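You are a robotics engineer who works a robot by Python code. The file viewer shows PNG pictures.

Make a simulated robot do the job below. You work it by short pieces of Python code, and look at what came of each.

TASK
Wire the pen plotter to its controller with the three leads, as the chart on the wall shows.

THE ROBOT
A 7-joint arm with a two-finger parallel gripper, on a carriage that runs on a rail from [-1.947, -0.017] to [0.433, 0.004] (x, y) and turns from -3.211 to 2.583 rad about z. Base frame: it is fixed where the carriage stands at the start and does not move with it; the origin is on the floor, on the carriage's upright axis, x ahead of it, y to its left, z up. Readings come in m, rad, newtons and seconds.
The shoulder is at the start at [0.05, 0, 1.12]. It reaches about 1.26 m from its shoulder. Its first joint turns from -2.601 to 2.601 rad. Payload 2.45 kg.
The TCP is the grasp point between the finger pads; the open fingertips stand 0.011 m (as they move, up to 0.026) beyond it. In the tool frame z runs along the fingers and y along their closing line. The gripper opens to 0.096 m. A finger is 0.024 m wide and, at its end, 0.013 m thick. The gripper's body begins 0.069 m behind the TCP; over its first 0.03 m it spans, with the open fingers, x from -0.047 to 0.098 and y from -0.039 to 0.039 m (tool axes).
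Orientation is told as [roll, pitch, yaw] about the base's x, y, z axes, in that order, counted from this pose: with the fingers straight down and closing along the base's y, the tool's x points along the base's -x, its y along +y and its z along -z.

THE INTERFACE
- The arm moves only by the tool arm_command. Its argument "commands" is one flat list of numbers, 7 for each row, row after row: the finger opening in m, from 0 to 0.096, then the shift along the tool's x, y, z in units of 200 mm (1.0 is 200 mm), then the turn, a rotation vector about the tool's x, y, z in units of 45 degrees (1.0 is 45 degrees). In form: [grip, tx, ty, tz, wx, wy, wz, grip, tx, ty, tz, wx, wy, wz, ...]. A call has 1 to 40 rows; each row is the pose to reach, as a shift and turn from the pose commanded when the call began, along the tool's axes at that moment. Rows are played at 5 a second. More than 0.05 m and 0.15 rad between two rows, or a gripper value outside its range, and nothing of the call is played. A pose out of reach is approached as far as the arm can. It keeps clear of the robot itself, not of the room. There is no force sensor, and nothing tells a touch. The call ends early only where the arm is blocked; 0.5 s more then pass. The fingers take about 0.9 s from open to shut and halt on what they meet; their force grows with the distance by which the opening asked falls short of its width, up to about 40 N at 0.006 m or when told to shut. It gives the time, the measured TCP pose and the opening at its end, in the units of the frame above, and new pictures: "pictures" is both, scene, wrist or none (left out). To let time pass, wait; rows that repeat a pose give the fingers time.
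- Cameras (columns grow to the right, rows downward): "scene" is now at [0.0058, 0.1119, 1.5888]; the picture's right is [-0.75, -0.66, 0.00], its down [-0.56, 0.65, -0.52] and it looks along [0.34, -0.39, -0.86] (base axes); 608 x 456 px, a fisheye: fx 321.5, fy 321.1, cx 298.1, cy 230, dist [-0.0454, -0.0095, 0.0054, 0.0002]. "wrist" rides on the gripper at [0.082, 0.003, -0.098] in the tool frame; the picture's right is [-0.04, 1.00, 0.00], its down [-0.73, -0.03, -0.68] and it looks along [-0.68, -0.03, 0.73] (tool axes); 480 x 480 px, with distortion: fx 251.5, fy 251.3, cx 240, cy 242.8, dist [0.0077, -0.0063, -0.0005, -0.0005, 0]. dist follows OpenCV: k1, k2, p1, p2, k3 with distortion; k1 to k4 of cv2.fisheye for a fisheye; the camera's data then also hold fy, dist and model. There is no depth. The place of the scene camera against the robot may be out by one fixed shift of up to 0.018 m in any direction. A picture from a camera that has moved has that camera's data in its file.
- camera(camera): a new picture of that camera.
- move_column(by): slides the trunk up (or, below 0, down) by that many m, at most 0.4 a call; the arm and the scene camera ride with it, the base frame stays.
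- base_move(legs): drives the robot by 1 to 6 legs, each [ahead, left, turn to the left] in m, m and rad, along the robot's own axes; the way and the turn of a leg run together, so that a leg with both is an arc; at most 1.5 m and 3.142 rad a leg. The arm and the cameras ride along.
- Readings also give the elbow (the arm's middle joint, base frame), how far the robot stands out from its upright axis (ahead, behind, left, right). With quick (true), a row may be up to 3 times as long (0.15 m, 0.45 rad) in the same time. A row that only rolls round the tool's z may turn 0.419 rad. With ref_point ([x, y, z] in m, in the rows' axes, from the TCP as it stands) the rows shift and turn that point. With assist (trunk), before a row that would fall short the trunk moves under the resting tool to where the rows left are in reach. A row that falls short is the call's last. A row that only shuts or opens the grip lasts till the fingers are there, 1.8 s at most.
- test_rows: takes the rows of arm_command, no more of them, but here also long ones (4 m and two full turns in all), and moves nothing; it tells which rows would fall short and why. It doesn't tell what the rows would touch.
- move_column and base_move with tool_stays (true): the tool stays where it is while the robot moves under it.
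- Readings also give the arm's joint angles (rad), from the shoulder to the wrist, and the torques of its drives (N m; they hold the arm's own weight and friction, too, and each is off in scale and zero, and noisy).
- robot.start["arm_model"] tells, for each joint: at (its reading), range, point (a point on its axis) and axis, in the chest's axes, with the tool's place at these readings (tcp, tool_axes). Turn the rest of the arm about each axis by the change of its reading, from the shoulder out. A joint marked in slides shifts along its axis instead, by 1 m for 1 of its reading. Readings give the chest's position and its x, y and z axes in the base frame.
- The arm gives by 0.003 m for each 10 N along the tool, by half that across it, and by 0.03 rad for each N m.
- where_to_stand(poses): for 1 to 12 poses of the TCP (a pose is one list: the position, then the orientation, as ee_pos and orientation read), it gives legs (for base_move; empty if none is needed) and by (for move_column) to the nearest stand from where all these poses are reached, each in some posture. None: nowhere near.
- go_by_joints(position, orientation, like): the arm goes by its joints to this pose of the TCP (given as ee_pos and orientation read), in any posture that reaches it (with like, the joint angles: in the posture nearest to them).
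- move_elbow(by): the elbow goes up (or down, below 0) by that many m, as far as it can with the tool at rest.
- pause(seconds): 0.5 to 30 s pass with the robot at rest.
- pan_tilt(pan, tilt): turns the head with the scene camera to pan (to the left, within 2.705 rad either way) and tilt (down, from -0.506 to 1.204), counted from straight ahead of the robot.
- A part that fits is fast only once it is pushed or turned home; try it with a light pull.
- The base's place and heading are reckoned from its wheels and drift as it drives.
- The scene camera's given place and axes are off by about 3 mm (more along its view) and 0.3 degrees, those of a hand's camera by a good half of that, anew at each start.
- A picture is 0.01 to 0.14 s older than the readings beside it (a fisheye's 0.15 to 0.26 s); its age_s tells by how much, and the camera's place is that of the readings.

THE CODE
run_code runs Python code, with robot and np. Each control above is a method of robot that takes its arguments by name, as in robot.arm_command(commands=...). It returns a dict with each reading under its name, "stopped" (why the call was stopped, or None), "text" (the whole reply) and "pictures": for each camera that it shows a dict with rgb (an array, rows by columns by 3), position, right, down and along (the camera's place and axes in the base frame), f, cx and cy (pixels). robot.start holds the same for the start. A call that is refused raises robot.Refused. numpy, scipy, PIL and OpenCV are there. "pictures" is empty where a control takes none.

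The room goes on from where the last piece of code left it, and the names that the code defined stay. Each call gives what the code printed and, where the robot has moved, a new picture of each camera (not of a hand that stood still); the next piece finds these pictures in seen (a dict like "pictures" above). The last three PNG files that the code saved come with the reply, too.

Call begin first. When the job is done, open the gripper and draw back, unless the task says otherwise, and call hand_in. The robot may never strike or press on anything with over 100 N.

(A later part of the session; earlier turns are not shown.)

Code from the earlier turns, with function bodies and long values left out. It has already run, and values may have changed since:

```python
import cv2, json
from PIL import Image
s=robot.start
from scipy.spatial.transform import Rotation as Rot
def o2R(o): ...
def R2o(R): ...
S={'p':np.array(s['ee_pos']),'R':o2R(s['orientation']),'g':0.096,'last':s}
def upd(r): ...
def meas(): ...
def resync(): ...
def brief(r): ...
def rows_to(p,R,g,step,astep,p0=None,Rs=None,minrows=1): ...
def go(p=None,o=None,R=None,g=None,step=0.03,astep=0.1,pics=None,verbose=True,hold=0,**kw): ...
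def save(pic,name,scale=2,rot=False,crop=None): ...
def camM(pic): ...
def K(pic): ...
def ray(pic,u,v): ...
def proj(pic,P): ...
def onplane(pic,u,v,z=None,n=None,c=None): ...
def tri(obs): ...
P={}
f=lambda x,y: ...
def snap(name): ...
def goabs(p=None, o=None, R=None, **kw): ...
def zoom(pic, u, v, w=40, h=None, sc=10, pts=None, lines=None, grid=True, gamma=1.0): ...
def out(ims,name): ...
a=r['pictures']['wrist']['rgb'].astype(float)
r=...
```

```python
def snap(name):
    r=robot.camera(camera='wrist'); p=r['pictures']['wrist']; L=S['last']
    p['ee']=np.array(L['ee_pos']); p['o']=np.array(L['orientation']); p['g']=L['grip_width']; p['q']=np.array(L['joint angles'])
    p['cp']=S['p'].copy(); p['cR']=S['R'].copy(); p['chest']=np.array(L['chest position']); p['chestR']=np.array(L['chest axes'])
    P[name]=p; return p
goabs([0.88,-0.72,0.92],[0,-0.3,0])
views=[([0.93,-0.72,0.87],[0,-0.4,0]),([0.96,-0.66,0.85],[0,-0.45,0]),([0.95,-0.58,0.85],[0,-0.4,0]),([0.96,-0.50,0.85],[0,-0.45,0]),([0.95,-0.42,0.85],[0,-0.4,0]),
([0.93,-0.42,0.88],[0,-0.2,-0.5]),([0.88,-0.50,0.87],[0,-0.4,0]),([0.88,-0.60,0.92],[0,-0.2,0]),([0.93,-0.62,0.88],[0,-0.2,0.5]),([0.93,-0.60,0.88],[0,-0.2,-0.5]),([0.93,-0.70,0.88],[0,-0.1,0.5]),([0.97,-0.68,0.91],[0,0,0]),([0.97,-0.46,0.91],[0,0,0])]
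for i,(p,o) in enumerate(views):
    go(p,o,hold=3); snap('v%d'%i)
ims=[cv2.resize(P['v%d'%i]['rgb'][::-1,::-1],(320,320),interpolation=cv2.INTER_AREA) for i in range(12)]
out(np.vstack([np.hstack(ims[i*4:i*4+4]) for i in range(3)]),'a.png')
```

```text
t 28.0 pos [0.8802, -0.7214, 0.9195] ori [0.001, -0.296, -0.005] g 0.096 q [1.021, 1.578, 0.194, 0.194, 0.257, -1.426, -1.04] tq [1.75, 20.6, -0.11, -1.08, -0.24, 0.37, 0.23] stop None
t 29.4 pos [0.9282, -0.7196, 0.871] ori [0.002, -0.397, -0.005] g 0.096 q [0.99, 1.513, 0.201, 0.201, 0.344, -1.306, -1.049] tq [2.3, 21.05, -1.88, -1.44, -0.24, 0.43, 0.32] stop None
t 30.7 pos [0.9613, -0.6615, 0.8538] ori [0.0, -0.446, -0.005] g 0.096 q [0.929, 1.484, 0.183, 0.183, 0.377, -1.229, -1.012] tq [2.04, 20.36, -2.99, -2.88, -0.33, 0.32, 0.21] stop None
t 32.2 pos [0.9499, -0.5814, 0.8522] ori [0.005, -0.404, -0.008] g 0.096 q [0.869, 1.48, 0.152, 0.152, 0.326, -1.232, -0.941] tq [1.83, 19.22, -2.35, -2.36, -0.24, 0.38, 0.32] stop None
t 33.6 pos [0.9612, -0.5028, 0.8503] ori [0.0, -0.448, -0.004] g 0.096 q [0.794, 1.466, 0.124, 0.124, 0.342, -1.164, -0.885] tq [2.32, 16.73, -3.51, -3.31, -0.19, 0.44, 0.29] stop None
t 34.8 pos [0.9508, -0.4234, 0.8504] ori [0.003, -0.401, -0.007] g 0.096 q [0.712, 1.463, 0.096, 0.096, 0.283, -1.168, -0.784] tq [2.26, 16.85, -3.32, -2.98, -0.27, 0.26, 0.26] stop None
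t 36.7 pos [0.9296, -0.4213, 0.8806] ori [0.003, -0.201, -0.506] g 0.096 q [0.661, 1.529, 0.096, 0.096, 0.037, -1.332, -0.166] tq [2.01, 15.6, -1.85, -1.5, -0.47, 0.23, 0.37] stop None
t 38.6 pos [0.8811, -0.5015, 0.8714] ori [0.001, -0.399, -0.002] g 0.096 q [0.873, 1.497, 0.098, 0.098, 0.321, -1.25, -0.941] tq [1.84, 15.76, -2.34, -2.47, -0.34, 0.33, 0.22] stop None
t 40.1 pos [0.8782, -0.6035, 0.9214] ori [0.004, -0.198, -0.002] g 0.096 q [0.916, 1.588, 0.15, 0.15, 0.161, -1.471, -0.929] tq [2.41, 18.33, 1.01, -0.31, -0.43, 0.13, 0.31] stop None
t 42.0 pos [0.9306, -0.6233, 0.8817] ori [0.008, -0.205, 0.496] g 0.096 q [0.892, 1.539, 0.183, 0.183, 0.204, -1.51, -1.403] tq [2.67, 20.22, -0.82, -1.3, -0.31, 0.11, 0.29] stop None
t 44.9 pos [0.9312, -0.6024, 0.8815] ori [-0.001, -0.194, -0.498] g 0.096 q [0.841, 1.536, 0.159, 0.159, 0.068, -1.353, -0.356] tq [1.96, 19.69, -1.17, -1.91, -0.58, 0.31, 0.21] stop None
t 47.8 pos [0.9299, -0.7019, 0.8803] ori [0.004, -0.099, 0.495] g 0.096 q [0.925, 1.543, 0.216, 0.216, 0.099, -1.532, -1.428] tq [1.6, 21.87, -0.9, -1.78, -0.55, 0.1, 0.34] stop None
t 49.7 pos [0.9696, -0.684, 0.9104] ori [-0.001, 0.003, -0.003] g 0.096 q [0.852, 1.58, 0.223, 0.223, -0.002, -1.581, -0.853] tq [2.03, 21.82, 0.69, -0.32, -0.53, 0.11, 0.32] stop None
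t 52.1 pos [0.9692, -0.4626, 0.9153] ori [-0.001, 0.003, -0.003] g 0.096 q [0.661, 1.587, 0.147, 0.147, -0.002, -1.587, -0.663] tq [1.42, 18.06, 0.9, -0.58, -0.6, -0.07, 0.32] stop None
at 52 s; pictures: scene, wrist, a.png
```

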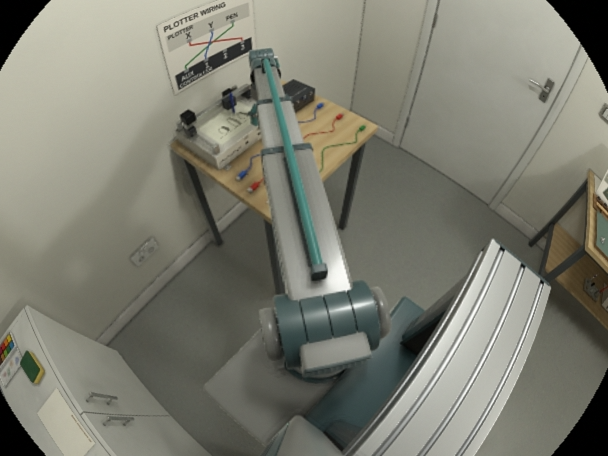

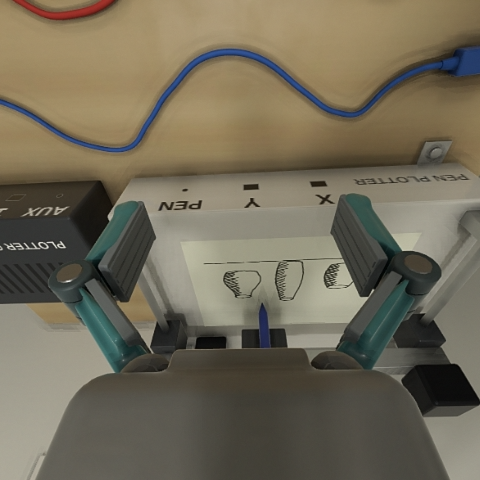

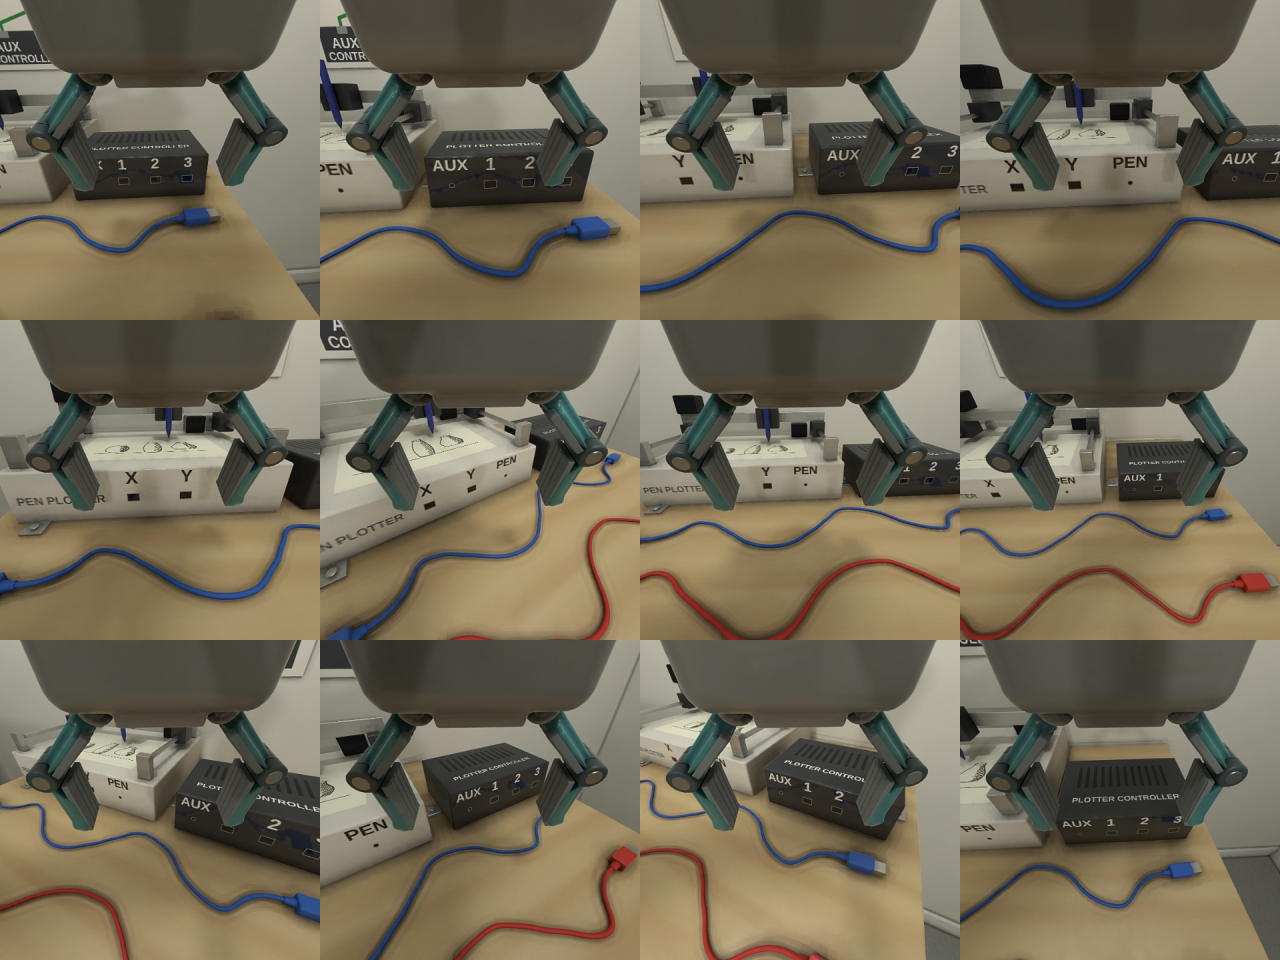

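```python
from scipy.optimize import least_squares
from scipy import ndimage as ndi
def fproj(pic,Pts,pos=None,M=None):
    pos=pic['position'] if pos is None else pos; M=camM(pic) if M is None else M
    X=(np.asarray(Pts,float)-pos)@M
    return cproj(X)
WD=P['v0']['dist']; WF=(P['v0']['f'],P['v0']['fy'],P['v0']['cx'],P['v0']['cy'])
def cproj(X):
    x=X[...,0]/X[...,2];y=X[...,1]/X[...,2];r2=x*x+y*y
    k=1+WD[0]*r2+WD[1]*r2*r2
    xd=x*k+2*WD[2]*x*y+WD[3]*(r2+2*x*x); yd=y*k+WD[2]*(r2+2*y*y)+2*WD[3]*x*y
    return np.stack([WF[0]*xd+WF[2],WF[1]*yd+WF[3]],-1)
def rect(pic,c,a,b,wa,wb,res=1e-4,pos=None,M=None):
    na,nb=int(round(wa/res)),int(round(wb/res))
    A,B=np.meshgrid(np.arange(-na,na+1)*res,np.arange(-nb,nb+1)*res)
    uv=fproj(pic,np.array(c)+A[...,None]*np.array(a)+B[...,None]*np.array(b),pos,M).astype(np.float32)
    return cv2.remap(pic['rgb'].astype(np.float32),uv[...,0],uv[...,1],cv2.INTER_CUBIC),A,B,uv
SK={'X':[1.004,-0.3934,0.814],'Y':[1.004,-0.4526,0.814],'PEN':[1.004,-0.5132,0.814],'AUX':[1.005,-0.6297,0.814],'1':[1.005,-0.6718,0.814],'2':[1.005,-0.7117,0.814],'3':[1.005,-0.7537,0.814]}
SK={k:np.array(v) for k,v in SK.items()}
VN=['pl1','ct1']+['v%d'%i for i in range(13)]
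def sheet(names,res=2.5e-4):
    rows=[]
    for n in names:
        row=[]
        for k in SK:
            im,_,_,uv=rect(P[n],SK[k],[0,-1,0],[0,0,-1],0.016,0.011,res,P[n].get('pos'),P[n].get('M'))
            im=np.clip(im,0,255).astype(np.uint8); h,w=im.shape[:2]; im[h//2,w//2-2:w//2+3]=(255,0,255); im[h//2-2:h//2+3,w//2]=(255,0,255)
            cv2.putText(im,n+' '+k,(2,12),0,0.4,(255,255,0),1)
            row.append(np.pad(im,((1,1),(1,1),(0,0))))
        rows.append(np.hstack(row))
    return np.vstack(rows)
out(sheet(VN),'a.png')
```

```text
at 52 s; pictures: a.png
```

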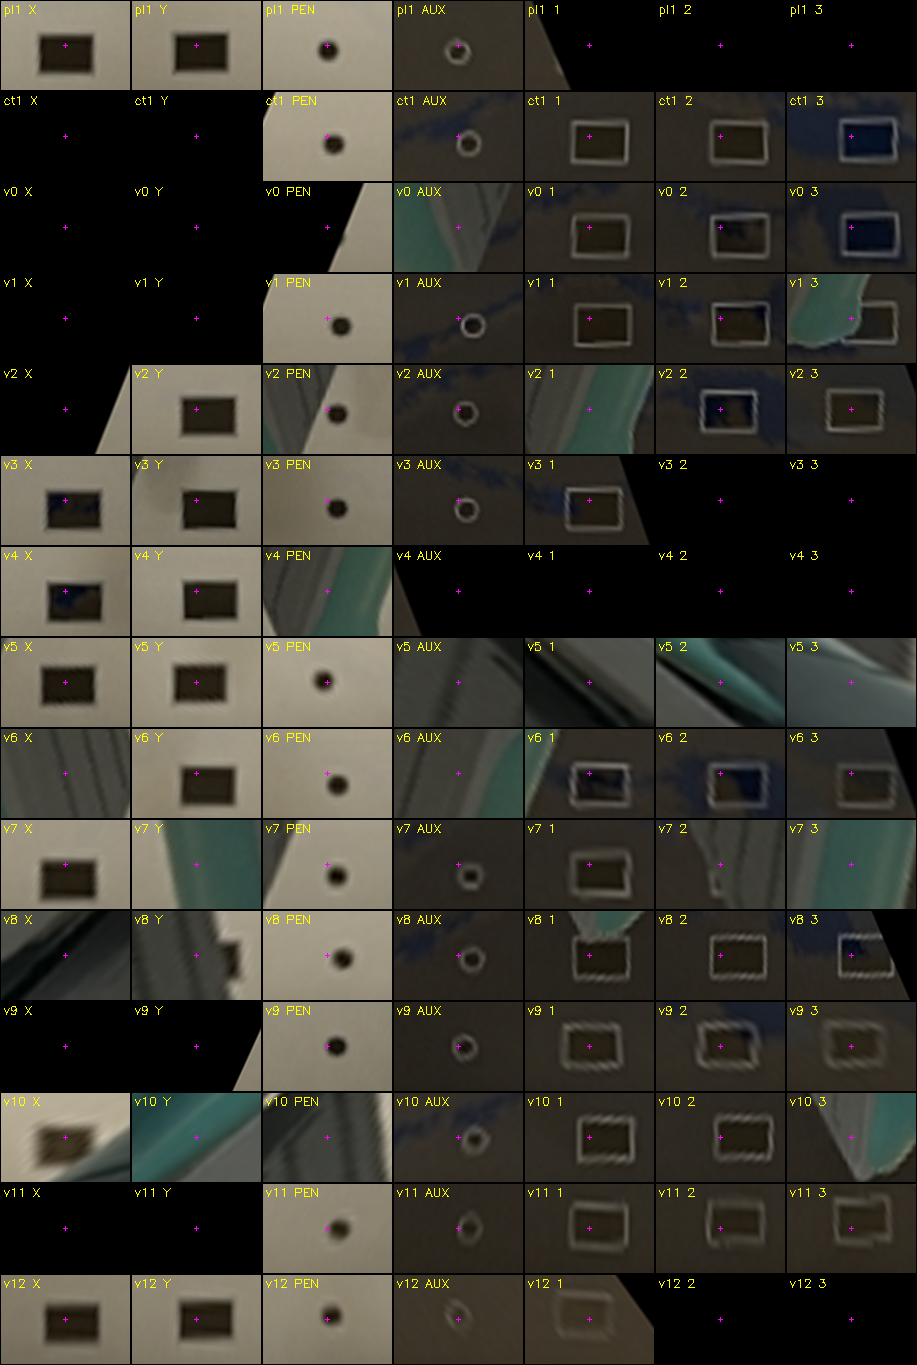

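```python
def templ(k,res=1e-4):
    rnd=k in('PEN','AUX')
    wa,wb=(0.0042,0.0042) if rnd else (0.0086,0.0066)
    na,nb=int(round(wa/res)),int(round(wb/res))
    A,B=np.meshgrid(np.arange(-na,na+1)*res,np.arange(-nb,nb+1)*res)
    d=np.hypot(A,B)-0.00235 if rnd else np.maximum(abs(A)-0.0066,abs(B)-0.0046)
    if k in('X','Y','PEN'): t=(d>0).astype(np.float32)
    else: t=((d>0)&(d<0.0007)).astype(np.float32)+0.12*(d>=0.0007)
    return ndi.gaussian_filter(t.astype(np.float32),0.0004/res)
TM={k:templ(k) for k in SK}
def detect(pic,k,c=None,search=0.006,pos=None,M=None):
    c=SK[k] if c is None else c; t=TM[k]; res=1e-4
    wa=(t.shape[1]//2)*res+search; wb=(t.shape[0]//2)*res+search
    im,A,B,uv=rect(pic,c,[0,-1,0],[0,0,-1],wa,wb,res,pos,M)
    g=np.ascontiguousarray(im[...,0]*0.6+im[...,1]*0.4)
    m=cv2.matchTemplate(g,t,cv2.TM_CCOEFF_NORMED); _,sc,_,(x,y)=cv2.minMaxLoc(m)
    return uv[y+t.shape[0]//2,x+t.shape[1]//2].astype(float),sc
good={'pl1':'X Y PEN AUX','ct1':'PEN AUX 1 2 3','v0':'1 2 3','v1':'PEN AUX 1 2','v2':'Y PEN AUX 2 3','v3':'X Y PEN AUX 1','v4':'X Y','v5':'X Y PEN','v6':'Y PEN 1 2 3','v7':'X PEN AUX 1','v8':'PEN AUX 2','v9':'PEN AUX 1 2 3','v10':'AUX 1 2','v11':'PEN AUX 1 2','v12':'X Y PEN'}
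OBS=[]
for n,ks in good.items():
    for k in ks.split():
        uv,sc=detect(P[n],k); OBS.append((n,k,uv,sc))
print([round(o[3],2) for o in OBS])
MT=np.mean([o2R(P[n]['o']).T@(P[n]['position']-P[n]['ee']) for n in VN],0)
MR=Rot.from_matrix([o2R(P[n]['o']).T@camM(P[n]) for n in VN]).mean().as_matrix()
print('mount',MT,MR,np.std([o2R(P[n]['o']).T@(P[n]['position']-P[n]['ee']) for n in VN],0))
keys=list(SK)
def ba(names,OBS,sp=0.001,sr=0.002):
    def unpack(x):
        return x[:21].reshape(7,3),x[21:24],x[24:27],x[27:].reshape(-1,6)
    def res(x):
        pts,dt,dr,cs=unpack(x); r=[]; cam={}
        for n,c in zip(names,cs):
            M0=camM(P[n]); Rt=M0@MR.T
            M=Rot.from_rotvec(c[3:]).as_matrix()@M0@Rot.from_rotvec(dr).as_matrix()
            pos=P[n]['position']+Rt@dt+c[:3]; cam[n]=(pos,M)
        for n,k,uv,sc in OBS: r+=list((fproj(None,pts[keys.index(k)],*cam[n])-uv)/0.15)
        r+=list(cs[:,:3].ravel()/sp)+list(cs[:,3:].ravel()/sr)+list(dt/0.002)+list(dr/0.003)
        res.cam=cam
        return np.array(r)
    x0=np.r_[np.array([SK[k] for k in keys]).ravel(),np.zeros(6+6*len(names))]
    sol=least_squares(res,x0,x_scale=1e-3); r=res(sol.x)
    return unpack(sol.x),r,res.cam
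for sp,sr in [(1e-5,1e-5),(1e-5,0.002),(0.001,1e-5),(0.001,0.002)]:
    (pts,dt,dr,cs),r,cam=ba(VN,OBS,sp,sr)
    print(sp,sr,'rms px',0.15*r[:2*len(OBS)].std(),'dt',dt,'dr',dr,'std',cs.std(0))
print(pts); print(cs)
```

```text
[0.99, 0.99, 0.99, 0.9, 0.99, 0.92, 0.91, 0.92, 0.9, 0.91, 0.91, 0.91, 0.99, 0.94, 0.91, 0.86, 0.99, 0.98, 0.93, 0.83, 0.81, 0.99, 0.99, 0.99, 0.91, 0.87, 0.98, 0.99, 0.99, 0.99, 0.98, 0.99, 0.98, 0.85, 0.8, 0.82, 0.98, 0.98, 0.84, 0.83, 0.98, 0.91, 0.88, 0.99, 0.9, 0.86, 0.76, 0.77, 0.85, 0.83, 0.89, 0.97, 0.84, 0.87, 0.74, 0.98, 0.98, 0.98]
mount [ 0.0813  0.0032 -0.0986] [[-0.04   -0.7332 -0.6788]
 [ 0.9992 -0.0293 -0.0272]
 [ 0.0001 -0.6794  0.7338]] [0.0007 0.0009 0.0009]
1e-05 1e-05 rms px 0.5915849399371282 dt [ 0.0011 -0.0002  0.0033] dr [-0.0094 -0.0039 -0.0008] std [0. 0. 0. 0. 0. 0.]
1e-05 0.002 rms px 0.11649313505916757 dt [0.0008 0.001  0.0017] dr [-0.0044 -0.0052 -0.0006] std [0.     0.     0.     0.0018 0.0018 0.0024]
0.001 1e-05 rms px 0.10436853474301323 dt [-0.0005 -0.0003  0.0012] dr [-0.0013 -0.0006  0.0004] std [0.0006 0.0006 0.0004 0.     0.     0.    ]
0.001 0.002 rms px 0.050914170994340834 dt [-0.0005 -0.0002  0.0012] dr [-0.001  -0.0014 -0.0001] std [0.0005 0.0005 0.0002 0.0009 0.0004 0.0006]
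[[ 1.0049 -0.3953  0.8108]
 [ 1.0054 -0.4555  0.8108]
 [ 1.0061 -0.5157  0.8107]
 [ 1.0073 -0.633   0.8106]
 [ 1.0077 -0.6751  0.8106]
 [ 1.0081 -0.7173  0.8104]
 [ 1.0088 -0.7596  0.8102]]
[[-0.0001 -0.0011 -0.0001 -0.0015  0.0001  0.0003]
 [ 0.0008 -0.     -0.0003 -0.0009 -0.0003 -0.0011]
 [ 0.0005 -0.0002  0.0001  0.0005 -0.0003 -0.0005]
 [ 0.0002  0.0005 -0.0003  0.001   0.0001  0.0001]
 [-0.0009 -0.0003 -0.0001  0.0017  0.0005 -0.0008]
 [-0.0003  0.0006  0.0003 -0.0015 -0.0001  0.0008]
 [ 0.0003  0.0008  0.      0.0006 -0.0001  0.0004]
 [-0.0007 -0.0002 -0.0003  0.0001  0.0006 -0.0006]
 [ 0.0008  0.0007  0.0003 -0.001  -0.0007  0.0003]
 [ 0.0006  0.0002  0.0005  0.001  -0.001  -0.0001]
 [-0.0004 -0.0003  0.0002 -0.      0.0002  0.0006]
 [-0.0003 -0.0001 -0.0003  0.0001  0.0004  0.0012]
 [-0.0004 -0.0001  0.0001  0.0001  0.0002 -0.0004]
 [ 0.0001 -0.0004  0.     -0.0002 -0.0001 -0.0009]
 [-0.0002 -0.     -0.0002 -0.0002  0.0002  0.0001]]
at 52 s; pictures: none, as the robot has not moved
```

```python
for k,p_ in zip(keys,pts): SK[k]=p_.copy()
MTc=MT+dt; MRc=MR@Rot.from_rotvec(dr).as_matrix(); DT=dt.copy(); DR=dr.copy()
am=s['arm_model']
def FK(q,chest,chestR):
    T=np.eye(4)
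    for i in range(7):
        a=np.array(am['axis'][i]); a/=np.linalg.norm(a); pt=np.array(am['point'][i]); d=q[i]-am['at'][i]; E=np.eye(4)
        if am['slides'][i]: E[:3,3]=a*d
        else:
            Rr=Rot.from_rotvec(a*d).as_matrix(); E[:3,:3]=Rr; E[:3,3]=pt-Rr@pt
        T=T@E
    p=T[:3,:3]@np.array(am['tcp'])+T[:3,3]; R=T[:3,:3]@np.array(am['tool_axes']).T
    return chest+chestR.T@p,chestR.T@R
for n in VN:
    pos,M=cam[n]; P[n]['pos']=pos;P[n]['M']=M
    Rt=M@MRc.T; tcp=pos-Rt@MTc
    if 'cp' in P[n]:
        pf,Rf=FK(P[n]['q'],np.array([0.328,0.0014,1.1197]),np.array([[1.0, -0.0059, 0.0002], [0.0059, 1.0, 0.0], [-0.0002, 0.0, 1.0]]))
        print(n,'cmd',(tcp-P[n]['cp'])*1e3,Rot.from_matrix(Rt@P[n]['cR'].T).as_rotvec()*1e3,'| ee',np.round((tcp-P[n]['ee'])*1e3,1),'| fk',np.round((tcp-pf)*1e3,1),np.round(Rot.from_matrix(Rt@Rf.T).as_rotvec()*1e3,1),P[n]['chest'])
print(S['last']['text'])
```

```text
v0 cmd [-1.3234  0.1743  1.0067] [ 2.4377  3.3466 -4.4946] | ee [ 0.5 -0.2  0. ] | fk [-1.1  1.1  0.7] [-0.4  0.5 -2.1] [0.3282 0.0014 1.1197]
v1 cmd [ 2.2648 -1.5785  2.6976] [ 0.0694  3.0679 -4.3618] | ee [ 1.  -0.1 -1.1] | fk [ 1.8 -0.1 -0.3] [-0.3  0.2  0.2] [0.3283 0.0014 1.1197]
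v2 cmd [ 0.1152 -1.3604  1.4903] [ 4.5677 -4.2647 -4.5798] | ee [ 0.2  0.  -0.7] | fk [-0.7  1.3  0.2] [ 1.1 -1.2 -0.8] [0.3283 0.0013 1.1197]
v3 cmd [ 1.1202 -2.4173  1.0578] [-0.3115  3.6004 -4.8291] | ee [-0.1  0.4  0.8] | fk [-1.2  2.3  0.6] [ 1.1  0.5 -1.3] [0.3283 0.0014 1.1197]
v4 cmd [ 0.0318 -3.2694  1.2945] [ 1.4613 -1.6258 -5.1656] | ee [-0.8  0.1  0.9] | fk [-1.   2.3  0.9] [-0.6  0.2  1. ] [0.3283 0.0014 1.1197]
v5 cmd [-1.1037 -2.3439  0.5408] [ 3.6884 -2.995  -4.1663] | ee [-0.7 -1.  -0.1] | fk [ 0.7 -0.2  0.2] [ 0.3 -0.6  1.5] [0.3283 0.0014 1.1197]
v6 cmd [ 0.6996 -1.9717  1.8664] [ 1.7585 -0.1176 -0.5897] | ee [-0.4 -0.5  0.5] | fk [ 1.   0.9 -0.1] [ 1.1 -0.6  1.1] [0.3282 0.0013 1.1197]
v7 cmd [-0.5039 -2.8309  0.3306] [ 4.1651  2.5202 -0.5698] | ee [ 1.3  0.7 -1.1] | fk [-0.6  0.9 -0.3] [ 0.8  1.5 -1.4] [0.3283 0.0013 1.1197]
v8 cmd [ 0.9612 -1.9244  2.0231] [ 8.3252 -0.6151 -4.2316] | ee [0.4 1.4 0.3] | fk [0.1 0.5 0.4] [ 0.   1.5 -0.5] [0.3283 0.0013 1.1197]
v9 cmd [ 0.5428 -2.8268  0.4972] [1.542  4.3578 0.5671] | ee [-0.7 -0.4 -1. ] | fk [ 0.6 -1.2  0.2] [-1.1  0.3  0. ] [0.3283 0.0014 1.1197]
v10 cmd [-1.5408 -2.143   0.5494] [ 3.5514  2.4704 -4.2972] | ee [-1.4 -0.2  0.2] | fk [-0.7  1.4  1. ] [0.9 0.6 1.7] [0.3283 0.0013 1.1197]
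v11 cmd [-0.1107 -3.3023  0.6684] [-1.5802  3.5499 -4.5822] | ee [0.3 0.7 0.3] | fk [-0.3  1.2 -1. ] [-0.9  1.5  0.3] [0.3282 0.0014 1.1197]
v12 cmd [-1.0482 -2.828   4.4959] [-0.9515  1.6622 -3.5829] | ee [-0.2 -0.2 -0.8] | fk [-1.3  2.9 -1. ] [0.7 0.6 0.3] [0.3283 0.0014 1.1197]
time_s: 52.1
ee_pos: [0.9692, -0.4626, 0.9153]
orientation: [-0.001, 0.003, -0.003]
grip_width: 0.096
joint angles: [0.661, 1.587, 0.147, 0.147, -0.002, -1.587, -0.663]
joint torques: [1.42, 18.06, 0.9, -0.58, -0.6, -0.07, 0.32]
elbow: [0.8913, -0.3995, 1.1295]
joints allow a turn about the tool's z of: [3.665, -2.269]
trunk travel left (down, up): [-0.625, 0.085]
robot x, y, heading: [0.3286, 0.0028, -0.001]
stands out: [0.696, 2.487, 0.274, 0.531]
chest position: [0.3283, 0.0014, 1.1197]
chest axes: [[1.0, -0.0059, 0.0], [0.0059, 1.0, -0.0001], [0.0, 0.0001, 1.0]]
head pan, tilt: [-0.853, 1.028]
at 52 s; pictures: none, as the robot has not moved
```

```python
def cpose(pic):
    M0=camM(pic); Rt=M0@MR.T
    pos1=pic['position']+Rt@DT
    pos2=pic['ee']+Rt@MTc
    return (pos1+pos2)/2, M0@Rot.from_rotvec(DR).as_matrix()
_snap=snap
def snap(name):
    p=_snap(name); p['pos'],p['M']=cpose(p); return p
go([0.92,-0.36,0.90],[0,-0.2,0.8],verbose=False)
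views=[([0.92,-0.27,0.86],[0,-0.3,np.pi/2]),([0.885,-0.24,0.87],[0,0,np.pi/2]),([0.88,-0.27,0.85],[0,-0.3,np.pi/2-0.6]),([0.92,-0.28,0.86],[0,-0.3,0.2]),([0.85,-0.25,0.86],[0,-0.3,np.pi/2])]
for i,(p,o) in enumerate(views):
    go(p,o,hold=3); snap('l%d'%i)
ims=[P['l%d'%i]['rgb'][::-1,::-1] for i in range(5)]; ims.append(ims[0]*0)
out(np.vstack([np.hstack(ims[i*3:i*3+3]) for i in range(2)]),'a.png')
```

```text
t 56.6 pos [0.9189, -0.2726, 0.862] ori [-0.001, -0.303, 1.569] g 0.096 q [0.553, 1.489, 0.091, 0.091, 0.258, -1.651, -2.129] tq [2.22, 15.62, -2.09, -2.42, -0.26, -0.24, 0.28] stop None
t 58.1 pos [0.8867, -0.2424, 0.8713] ori [0.004, -0.005, 1.567] g 0.096 q [0.445, 1.515, 0.052, 0.052, 0.003, -1.52, -2.019] tq [2.68, 13.44, -1.45, -2.26, -0.52, -0.14, 0.28] stop None
t 60.2 pos [0.8811, -0.2741, 0.8523] ori [0.003, -0.302, 0.963] g 0.096 q [0.609, 1.464, 0.058, 0.058, 0.304, -1.477, -1.611] tq [1.79, 14.44, -2.91, -3.1, -0.17, -0.05, 0.3] stop None
t 62.5 pos [0.9209, -0.2832, 0.8623] ori [0.006, -0.301, 0.197] g 0.096 q [0.548, 1.482, 0.054, 0.054, 0.216, -1.269, -0.794] tq [2.22, 13.05, -2.91, -2.77, -0.34, 0.46, 0.2] stop None
t 66.0 pos [0.8514, -0.2529, 0.8615] ori [-0.002, -0.301, 1.568] g 0.096 q [0.588, 1.48, 0.056, 0.056, 0.253, -1.649, -2.164] tq [1.85, 13.68, -3.08, -3.16, -0.34, -0.28, 0.25] stop None
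at 66 s; pictures: scene, wrist, a.png
```

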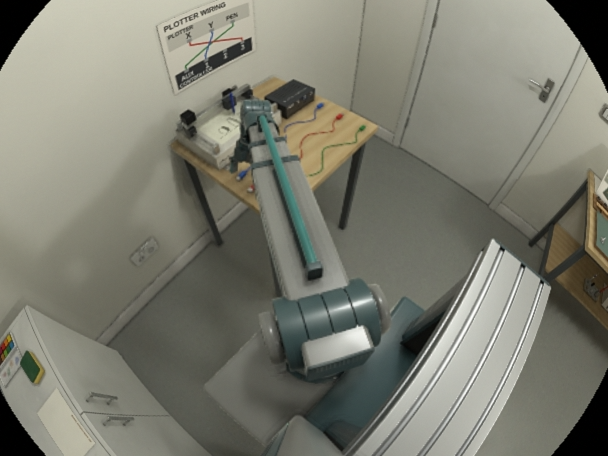

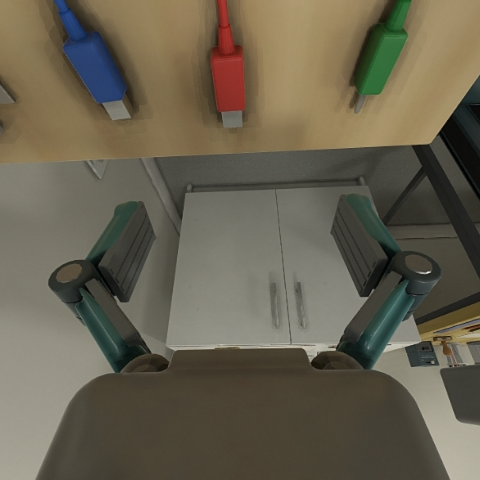

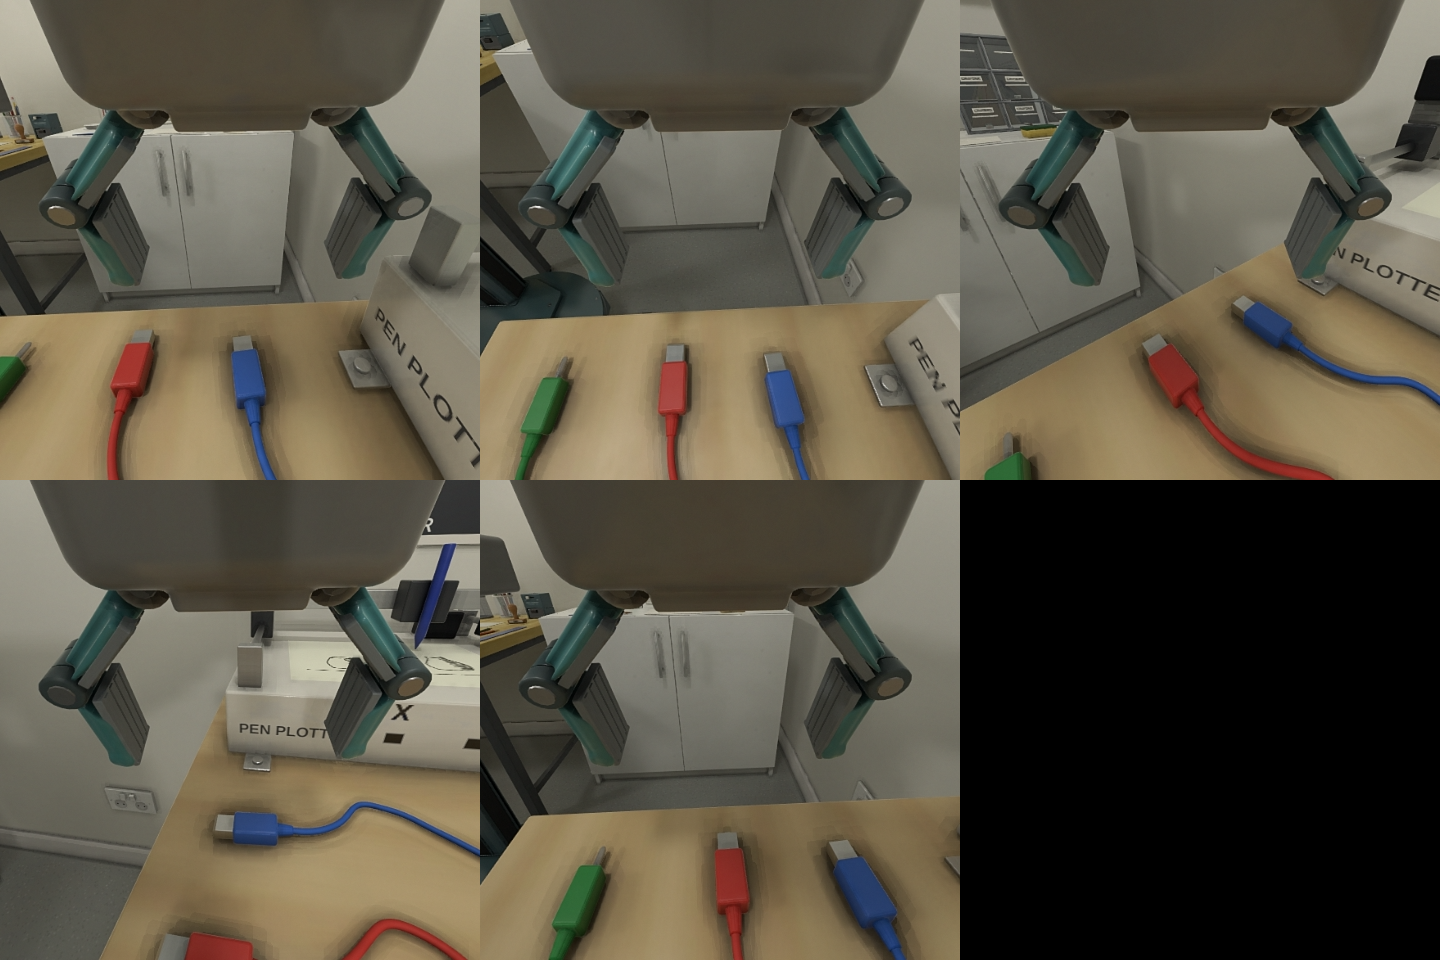

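```python
from scipy.spatial import ConvexHull
# plug frame: origin = centre of housing's front face, a = toward tip, b = left, c = up
def fib(n):
    i=np.arange(n)+0.5; ph=np.arccos(1-2*i/n); th=np.pi*(1+5**.5)*i
    return np.c_[np.cos(th)*np.sin(ph),np.sin(th)*np.sin(ph),np.cos(ph)]
SPH=np.vstack([fib(150),np.eye(3),-np.eye(3)])
def housing_pts(L,W,H,r):
    return np.array([-L/2,0,0])+np.sign(SPH+1e-9)*(np.array([L,W,H])/2-r)+r*SPH if False else np.vstack([np.array([-L/2,0,0])+np.array(sg)*(np.array([L,W,H])/2-r)+r*SPH[(SPH*np.array(sg)>=-1e-9).all(1)] for sg in [(a,b,c) for a in(-1,1) for b in(-1,1) for c in(-1,1)]])
def chroma(pic,col):
    a=pic['rgb'].astype(np.float32); Rr,G,B=a[...,0],a[...,1],a[...,2]
    return {'blue':B-0.75*G*0-0.55*Rr,'red':Rr-1.3*G,'green':G-0.85*Rr}[col]
def samp(img,uv): return ndi.map_coordinates(img,[uv[...,1],uv[...,0]],order=3 if img.ndim==2 else 1,mode='nearest')
def hull_samples(uv,sp=1.0):
    h=ConvexHull(uv); v=uv[h.vertices]; v2=np.roll(v,-1,0); l=np.linalg.norm(v2-v,axis=1); cs=np.r_[0,np.cumsum(l)]
    t=np.arange(0,cs[-1],sp); i=np.searchsorted(cs,t,'right')-1; e=(v2-v)[i]/l[i,None]
    return v[i]+e*(t-cs[i])[:,None],np.c_[e[:,1],-e[:,0]]
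def hull_dist(uv,q):
    eq=ConvexHull(uv).equations; return (q@eq[:,:2].T+eq[:,2]).max(1)
def metal_pts(l=0.014,w=0.012,h=0.008,ch=0.002,cv=0.002):
    return np.array([[a,b*w/2,c*hh/2] for a,hh in((0,h),(l-ch,h),(l,h-2*cv)) for b in(-1,1) for c in(-1,1)])
def pin_pts(l=0.014,d=0.0035):
    t=np.linspace(0,2*np.pi,16,endpoint=False)
    return np.array([[a,d/2*np.cos(x),d/2*np.sin(x)] for a in(0,l) for x in t])
def boot_pts(L):
    t=np.linspace(0,2*np.pi,12,endpoint=False)
    return np.array([[a,rr*np.cos(x),rr*np.sin(x)] for a,rr in((-L,0.004),(-L-0.02,0.003)) for x in t])
def edge_pts(pic,col,T,dims,search=3,excl=None,pos=None,M=None):
    pos=pic['pos'] if pos is None else pos; M=pic['M'] if M is None else M
    pr=lambda X:fproj(None,X@T[1].T+T[0],pos,M)
    uv=pr(housing_pts(*dims)); q,n=hull_samples(uv)
    keep=(hull_dist(pr(boot_pts(dims[0])),q)>2)&(hull_dist(pr(pin_pts() if col=='green' else metal_pts()),q)>2)&(q>4).all(1)&(q<475).all(1)
    if excl is not None: keep&=~excl(q)
    q,n=q[keep],n[keep]
    if 'C'+col not in pic:
        a=pic['rgb'].astype(np.float32); Sx=a.sum(2)+15
        pic['C'+col]=chroma(pic,col)
    t=np.arange(-search-1.5,search+1.51,0.1)
    pr_=samp(pic['C'+col],q[:,None]+t[None,:,None]*n[:,None])
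    g=-ndi.gaussian_filter1d(pr_,5,axis=1,order=1,mode='nearest'); g[:,:15]=0; g[:,-15:]=0
    j=g.argmax(1); ok=(g.max(1)>0.6)&(j>15)&(j<len(t)-16)
    return (q+t[j][:,None]*n)[ok]
def Tof(x): return np.array(x[:3]),Rot.from_euler('xyz',[x[4],x[5],x[3]]).as_matrix()
def hull_lines(uv,c=(0,255,255)):
    v=uv[ConvexHull(uv).vertices]; return [(a,b,c) for a,b in zip(v,np.roll(v,-1,0))]
MET=dict(l=0.014,w=0.012,h=0.008,ch=0.002,cv=0.002); PIN=dict(l=0.014,d=0.0035)
def plug_lines(pr,col,dims):
    L=hull_lines(pr(housing_pts(*dims)))
    if col=='green': L+=hull_lines(pr(pin_pts(**PIN)),(255,255,0))
    else:
        m=pr(metal_pts(**MET)); L+=[(m[a],m[b],(255,255,0)) for a,b in[(1,3),(1,5),(3,7),(5,7),(5,9),(7,11),(9,11),(8,10),(8,9),(10,11),(0,4),(2,6),(4,8),(6,10)]]
    return L
def show_plug(pic,col,T,dims,w=40,sc=6,pts=None):
    pr=lambda X:fproj(None,X@T[1].T+T[0],pic['pos'],pic['M'])
    c=pr(np.array([[-0.007,0,0]]))[0]
    return zoom(pic,c[0],c[1],w,w,sc,pts=pts,lines=plug_lines(pr,col,dims))
def fit_plugs(plugs,dims,fitdims=False,iters=(6,3,2,1.5),sp=0.0005,flat=True):
    # plugs: list of dict(col,x,views); joint fit with per-view camera shifts
    views=sorted({v for p in plugs for v in p['views']}); n=len(plugs)
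    x=np.r_[np.concatenate([p['x'] for p in plugs]),dims,np.zeros(6*len(views))]
    def cams(x): 
        c=x[6*n+4:].reshape(-1,6); return {v:(P[v]['pos']+c[i,:3],Rot.from_rotvec(c[i,3:]).as_matrix()@P[v]['M']) for i,v in enumerate(views)}
    for se in iters:
        C=cams(x)
        E=[{v:edge_pts(P[v],p['col'],Tof(x[6*i:6*i+6]),x[6*n:6*n+4],se,p.get('excl'),*C[v]) for v in p['views']} for i,p in enumerate(plugs)]
        def res(x):
            C=cams(x); r=[]; hp=housing_pts(*x[6*n:6*n+4])
            for i,p in enumerate(plugs):
                T=Tof(x[6*i:6*i+6]); X=hp@T[1].T+T[0]
                for v in p['views']:
                    if len(E[i][v]): r.append(hull_dist(fproj(None,X,*C[v]),E[i][v])/0.5)
                r.append(x[6*i+4:6*i+6]/(0.003 if flat else 0.05))
                if 'z' in p: r.append([(x[6*i+2]-p['z'])/0.0003])
            c=x[6*n+4:].reshape(-1,6)
            r+=[c[:,:3].ravel()/sp,c[:,3:].ravel()/0.0012,(x[6*n:6*n+4]-dims)/(0.003 if fitdims else 1e-6)]
            return np.concatenate(r)
        x=least_squares(res,x,x_scale=1e-3,loss='soft_l1',max_nfev=12).x
    for i,p in enumerate(plugs): p['x']=x[6*i:6*i+6].copy(); p['E']=E[i]
    return x[6*n:6*n+4],cams(x),res(x)
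g=lambda x,y:(479-x,479-y)
for n in ['e1','e2']: P[n]['pos'],P[n]['M']=cpose(P[n])
ZP=0.7885
print(onplane(P['l0'],*g(244,352),ZP),onplane(P['l0'],*g(251,402),ZP),onplane(P['l4'],*g(729-480,852-480),ZP),onplane(P['l4'],*g(734-480,906-480),ZP),onplane(P['l4'],*g(594-480,872-480),ZP),onplane(P['l4'],*g(570-480,927-480),ZP))
print(tri([(P['l0'],*g(244,336)),(P['l3'],*g(217,823-480)),(P['l1'],*g(774-480,353)),(P['l4'],*g(839-480,842-480))]))
```

```text
[ 0.9226 -0.2793  0.7885] [ 0.9245 -0.3088  0.7885] [ 0.8559 -0.2712  0.7885] [ 0.8563 -0.2987  0.7885] [ 0.7808 -0.279   0.7885] [ 0.7792 -0.3038  0.7885]
(array([ 0.9238, -0.2658,  0.7855]), [array([-0.7, -0.9]), array([0.6, 1.9]), array([ 1. , -0.8]), array([1. , 0.2])])
at 66 s; pictures: none, as the robot has not moved
```

```python
bl=dict(col='blue',x=np.array([0.923,-0.2795,0.7875,1.6,0,0]),views=['l0','l1','l2','l3','l4'])
rl=dict(col='red',x=np.array([0.856,-0.2715,0.7875,1.58,0,0]),views=['l0','l1','l2','l4'])
DU,C,r=fit_plugs([bl,rl],np.array([0.028,0.016,0.012,0.0015]),True)
print(DU,bl['x'],rl['x'],r.std())
for v in C: print(v,C[v][0]-P[v]['pos']); P[v]['pos'],P[v]['M']=C[v]
out(np.vstack([np.hstack([show_plug(P[v],'blue',Tof(bl['x']),DU,36,6,bl['E'][v]) for v in ['l0','l1','l3']]),np.hstack([show_plug(P[v],'red',Tof(rl['x']),DU,36,6,rl['E'][v]) for v in ['l0','l2','l4']])]),'a.png')
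```

```text
[0.0281 0.0157 0.0137 0.0019] [ 0.9229 -0.2781  0.7856  1.6568  0.002  -0.0023] [ 0.8553 -0.2691  0.7847  1.5878  0.0117  0.0023] 0.7957160651437145
l0 [ 0.0009  0.0003 -0.0005]
l1 [-0.0005 -0.0005 -0.0006]
l2 [-0.0003 -0.001   0.0001]
l3 [0.001  0.0004 0.0003]
l4 [-0.0003  0.0002  0.0006]
at 66 s; pictures: a.png
```

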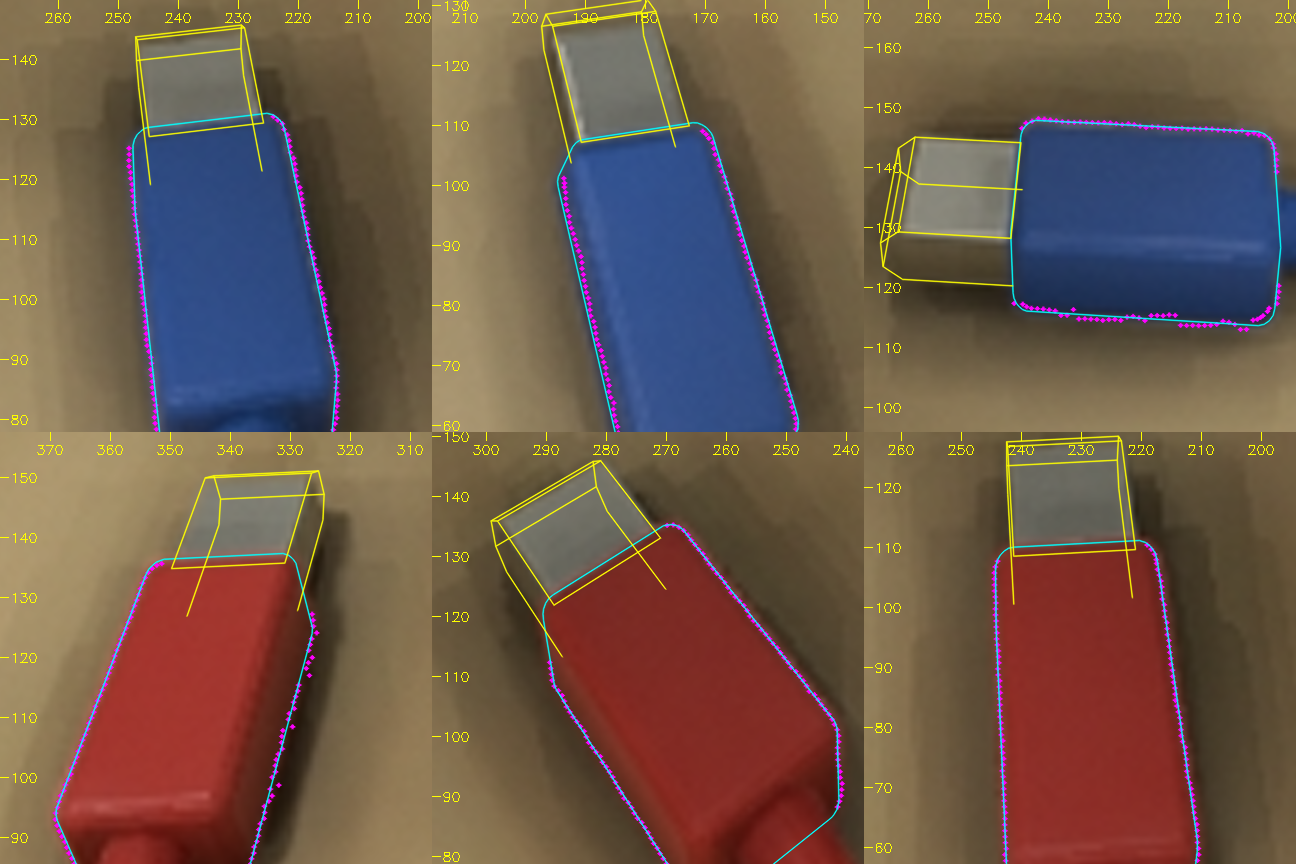

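```python
ZP=0.7855
for v in ['v0','v1','v11','ct1']:
    print(v,proj(P[v],[0.965,-0.765,0.785]))
print(onplane(P['e1'],146,105,ZP),onplane(P['e1'],165,143,ZP),onplane(P['e1'],312,108,ZP),onplane(P['e1'],304,145,ZP))
print(onplane(P['e2'],313,99,ZP),onplane(P['e2'],302,136,ZP))
br=dict(col='blue',x=np.r_[onplane(P['e1'],148,106,ZP),-1.52,0,0],views=['e1','ct1','v0','v1','v10','v11'])
rr=dict(col='red',x=np.r_[onplane(P['e1'],312,108,ZP),-1.57,0,0],views=['e1','e2'])
DU2,C,r=fit_plugs([br,rr],DU,True,sp=0.0004)
print(DU2,br['x'],rr['x'],r.std())
for v in C: print(v,C[v][0]-P[v]['pos']); 
def withcam(v): 
    d=dict(P[v]); d['pos'],d['M']=C[v]; return d
out(np.vstack([np.hstack([show_plug(withcam(v),'blue',Tof(br['x']),DU2,38,6,br['E'][v]) for v in ['e1','v1','v10']]),np.hstack([show_plug(withcam(v),'red',Tof(rr['x']),DU2,38,6,rr['E'][v]) for v in ['e1','e2']]+[show_plug(withcam('ct1'),'blue',Tof(br['x']),DU2,38,6)])]),'a.png')
# face strips
ims=[]
for v,yc in [('v1',-0.66),('v3',-0.52),('v4',-0.42),('v11',-0.68),('v12',-0.46)]:
    xf=1.0049+(-0.3953-yc)*0.0107
    im,A,B,uv=rect(P[v],[xf,yc,0.81],[0.0107,-1,0],[0,0,-1],0.12,0.04,3e-4,P[v]['pos'],P[v]['M'])
    im=np.clip(im*1.3,0,255).astype(np.uint8)
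    for z in [0.775,0.78,0.785,0.83,0.84,0.845]:
        y=int(round((0.85-z)/3e-4)); im[y,::6]=(0,255,255); cv2.putText(im,str(z),(0,y),0,0.35,(255,255,0),1)
    ims.append(im)
out(np.vstack(ims),'b.png')
```

```text
v0 [[182.4499 155.5894]]
v1 [[ 75.073  137.4561]]
v11 [[145.6883 135.7424]]
ct1 [[135.3704 120.2138]]
[ 0.9661 -0.7779  0.7855] [ 0.9627 -0.7494  0.7855] [ 0.8613 -0.7712  0.7855] [ 0.8613 -0.7429  0.7855]
[ 0.7545 -0.7732  0.7855] [ 0.7566 -0.7468  0.7855]
[0.0261 0.0148 0.0121 0.    ] [ 0.9646 -0.776   0.7867 -1.5087 -0.0006 -0.0039] [ 0.8612 -0.7674  0.7833 -1.5647 -0.002  -0.0001] 0.8420157217006973
ct1 [ 0.0005 -0.0003 -0.0001]
e1 [-0.0001  0.     -0.0012]
e2 [-0.0017  0.0003 -0.0029]
v0 [ 0.0001 -0.0005  0.0003]
v1 [-0.0005  0.0005  0.0007]
v10 [ 0.0007 -0.0011 -0.0002]
v11 [0.     0.0004 0.001 ]
at 66 s; pictures: a.png, b.png
```

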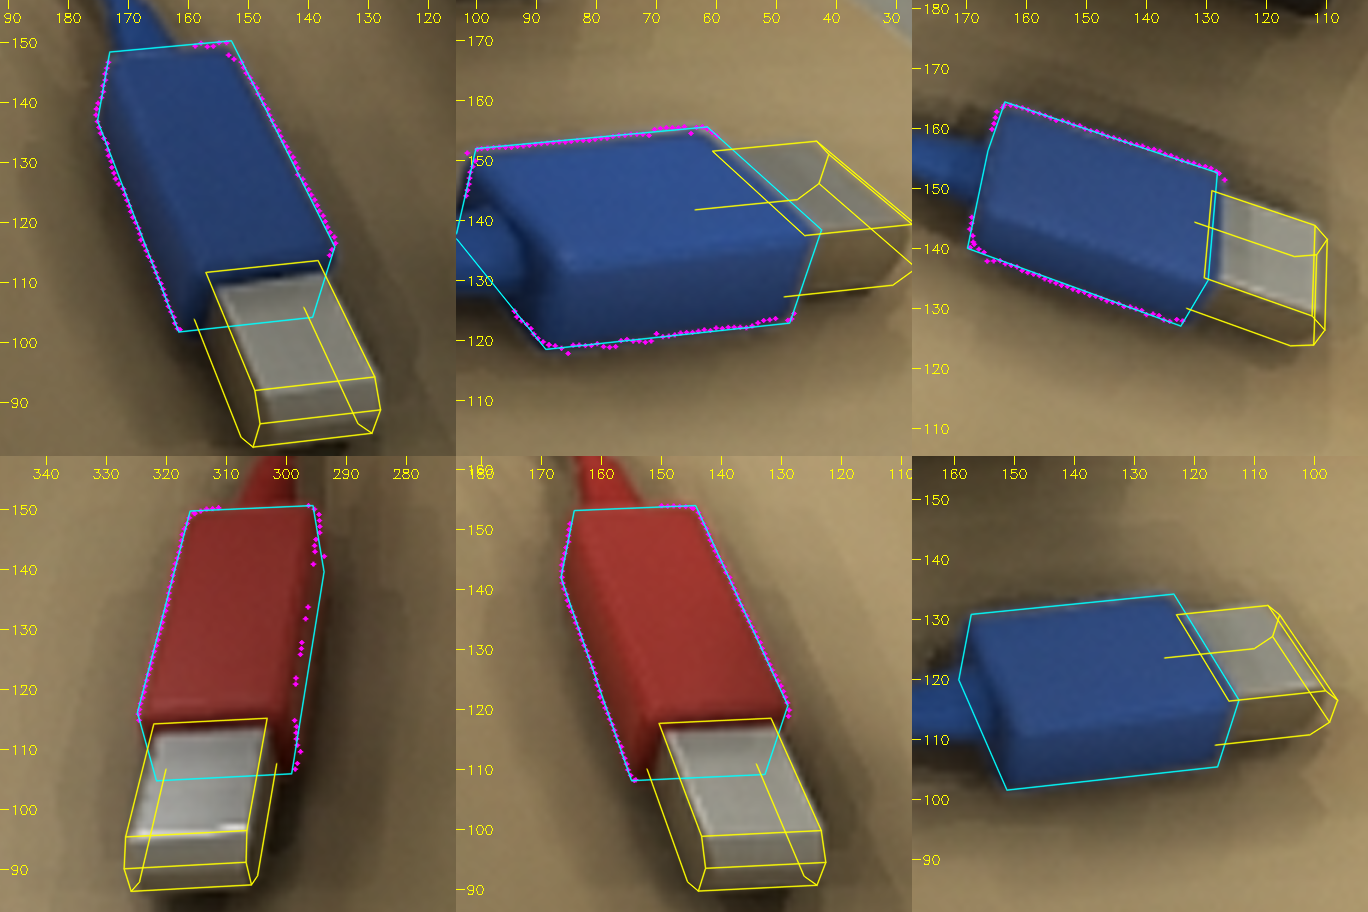

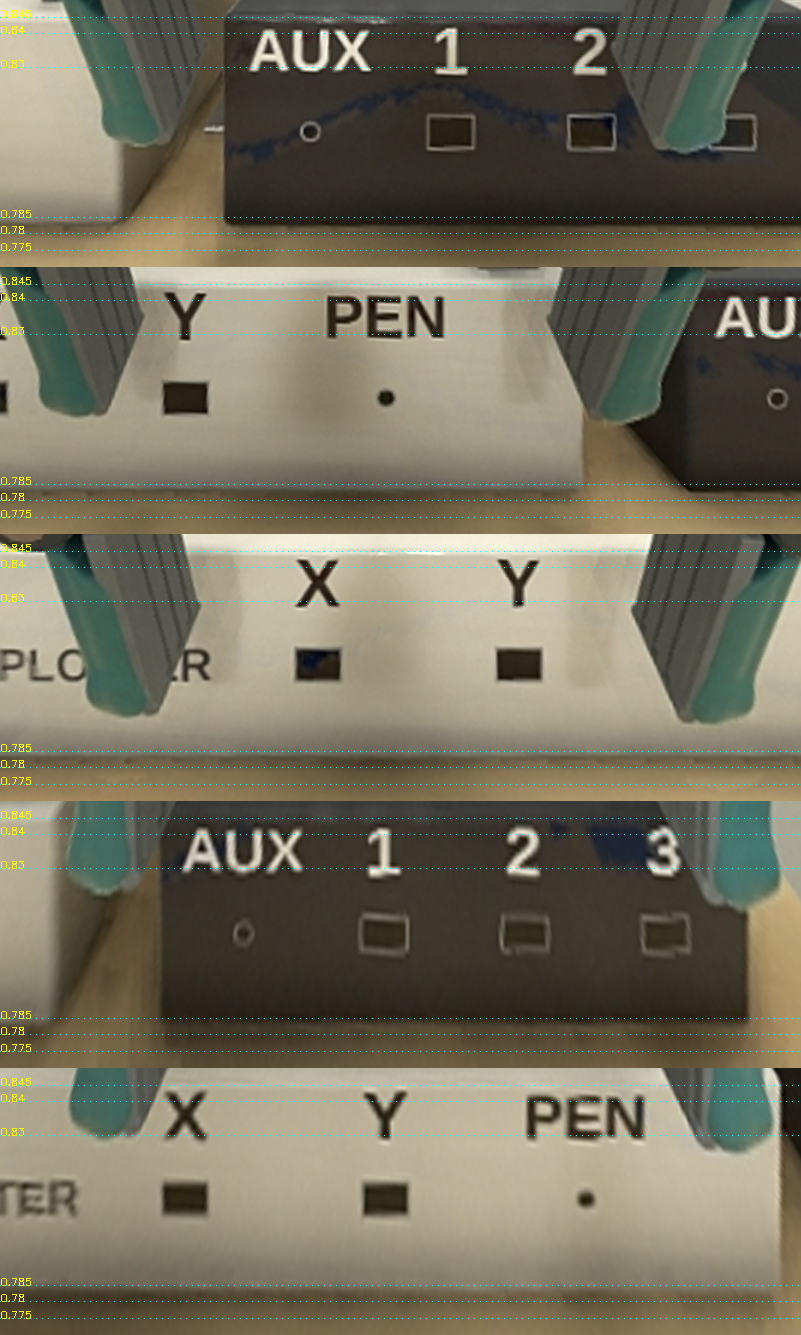

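```python
go([0.92,-0.33,0.86],[0,-0.3,np.pi/2+0.08],hold=2)
snap('g96')
for gw in (0.034,0.016):
    go(g=gw,hold=5); snap('g%d'%(gw*1000))
out([zoom(P['g96'],350,235,45,75,5),zoom(P['g34'],240,225,70,75,5)],'a.png')
out([zoom(P['g16'],240,225,60,75,7)],'b.png')
```

```text
t 67.5 pos [0.9209, -0.3347, 0.8605] ori [-0.002, -0.308, 1.643] g 0.096 q [0.627, 1.492, 0.11, 0.11, 0.234, -1.689, -2.272] tq [2.04, 15.89, -2.62, -2.65, -0.36, -0.21, 0.28] stop None
t 69.4 pos [0.9209, -0.3346, 0.8603] ori [-0.002, -0.308, 1.643] g 0.034 q [0.627, 1.491, 0.11, 0.11, 0.234, -1.689, -2.272] tq [2.65, 16.54, -1.77, -2.1, -0.35, -0.22, 0.33] stop None
t 71.2 pos [0.9209, -0.3346, 0.8603] ori [-0.002, -0.308, 1.643] g 0.0163 q [0.627, 1.491, 0.11, 0.11, 0.234, -1.689, -2.272] tq [1.74, 16.19, -2.27, -3.12, -0.31, -0.28, 0.3] stop None
at 71 s; pictures: scene, wrist, a.png, b.png
```

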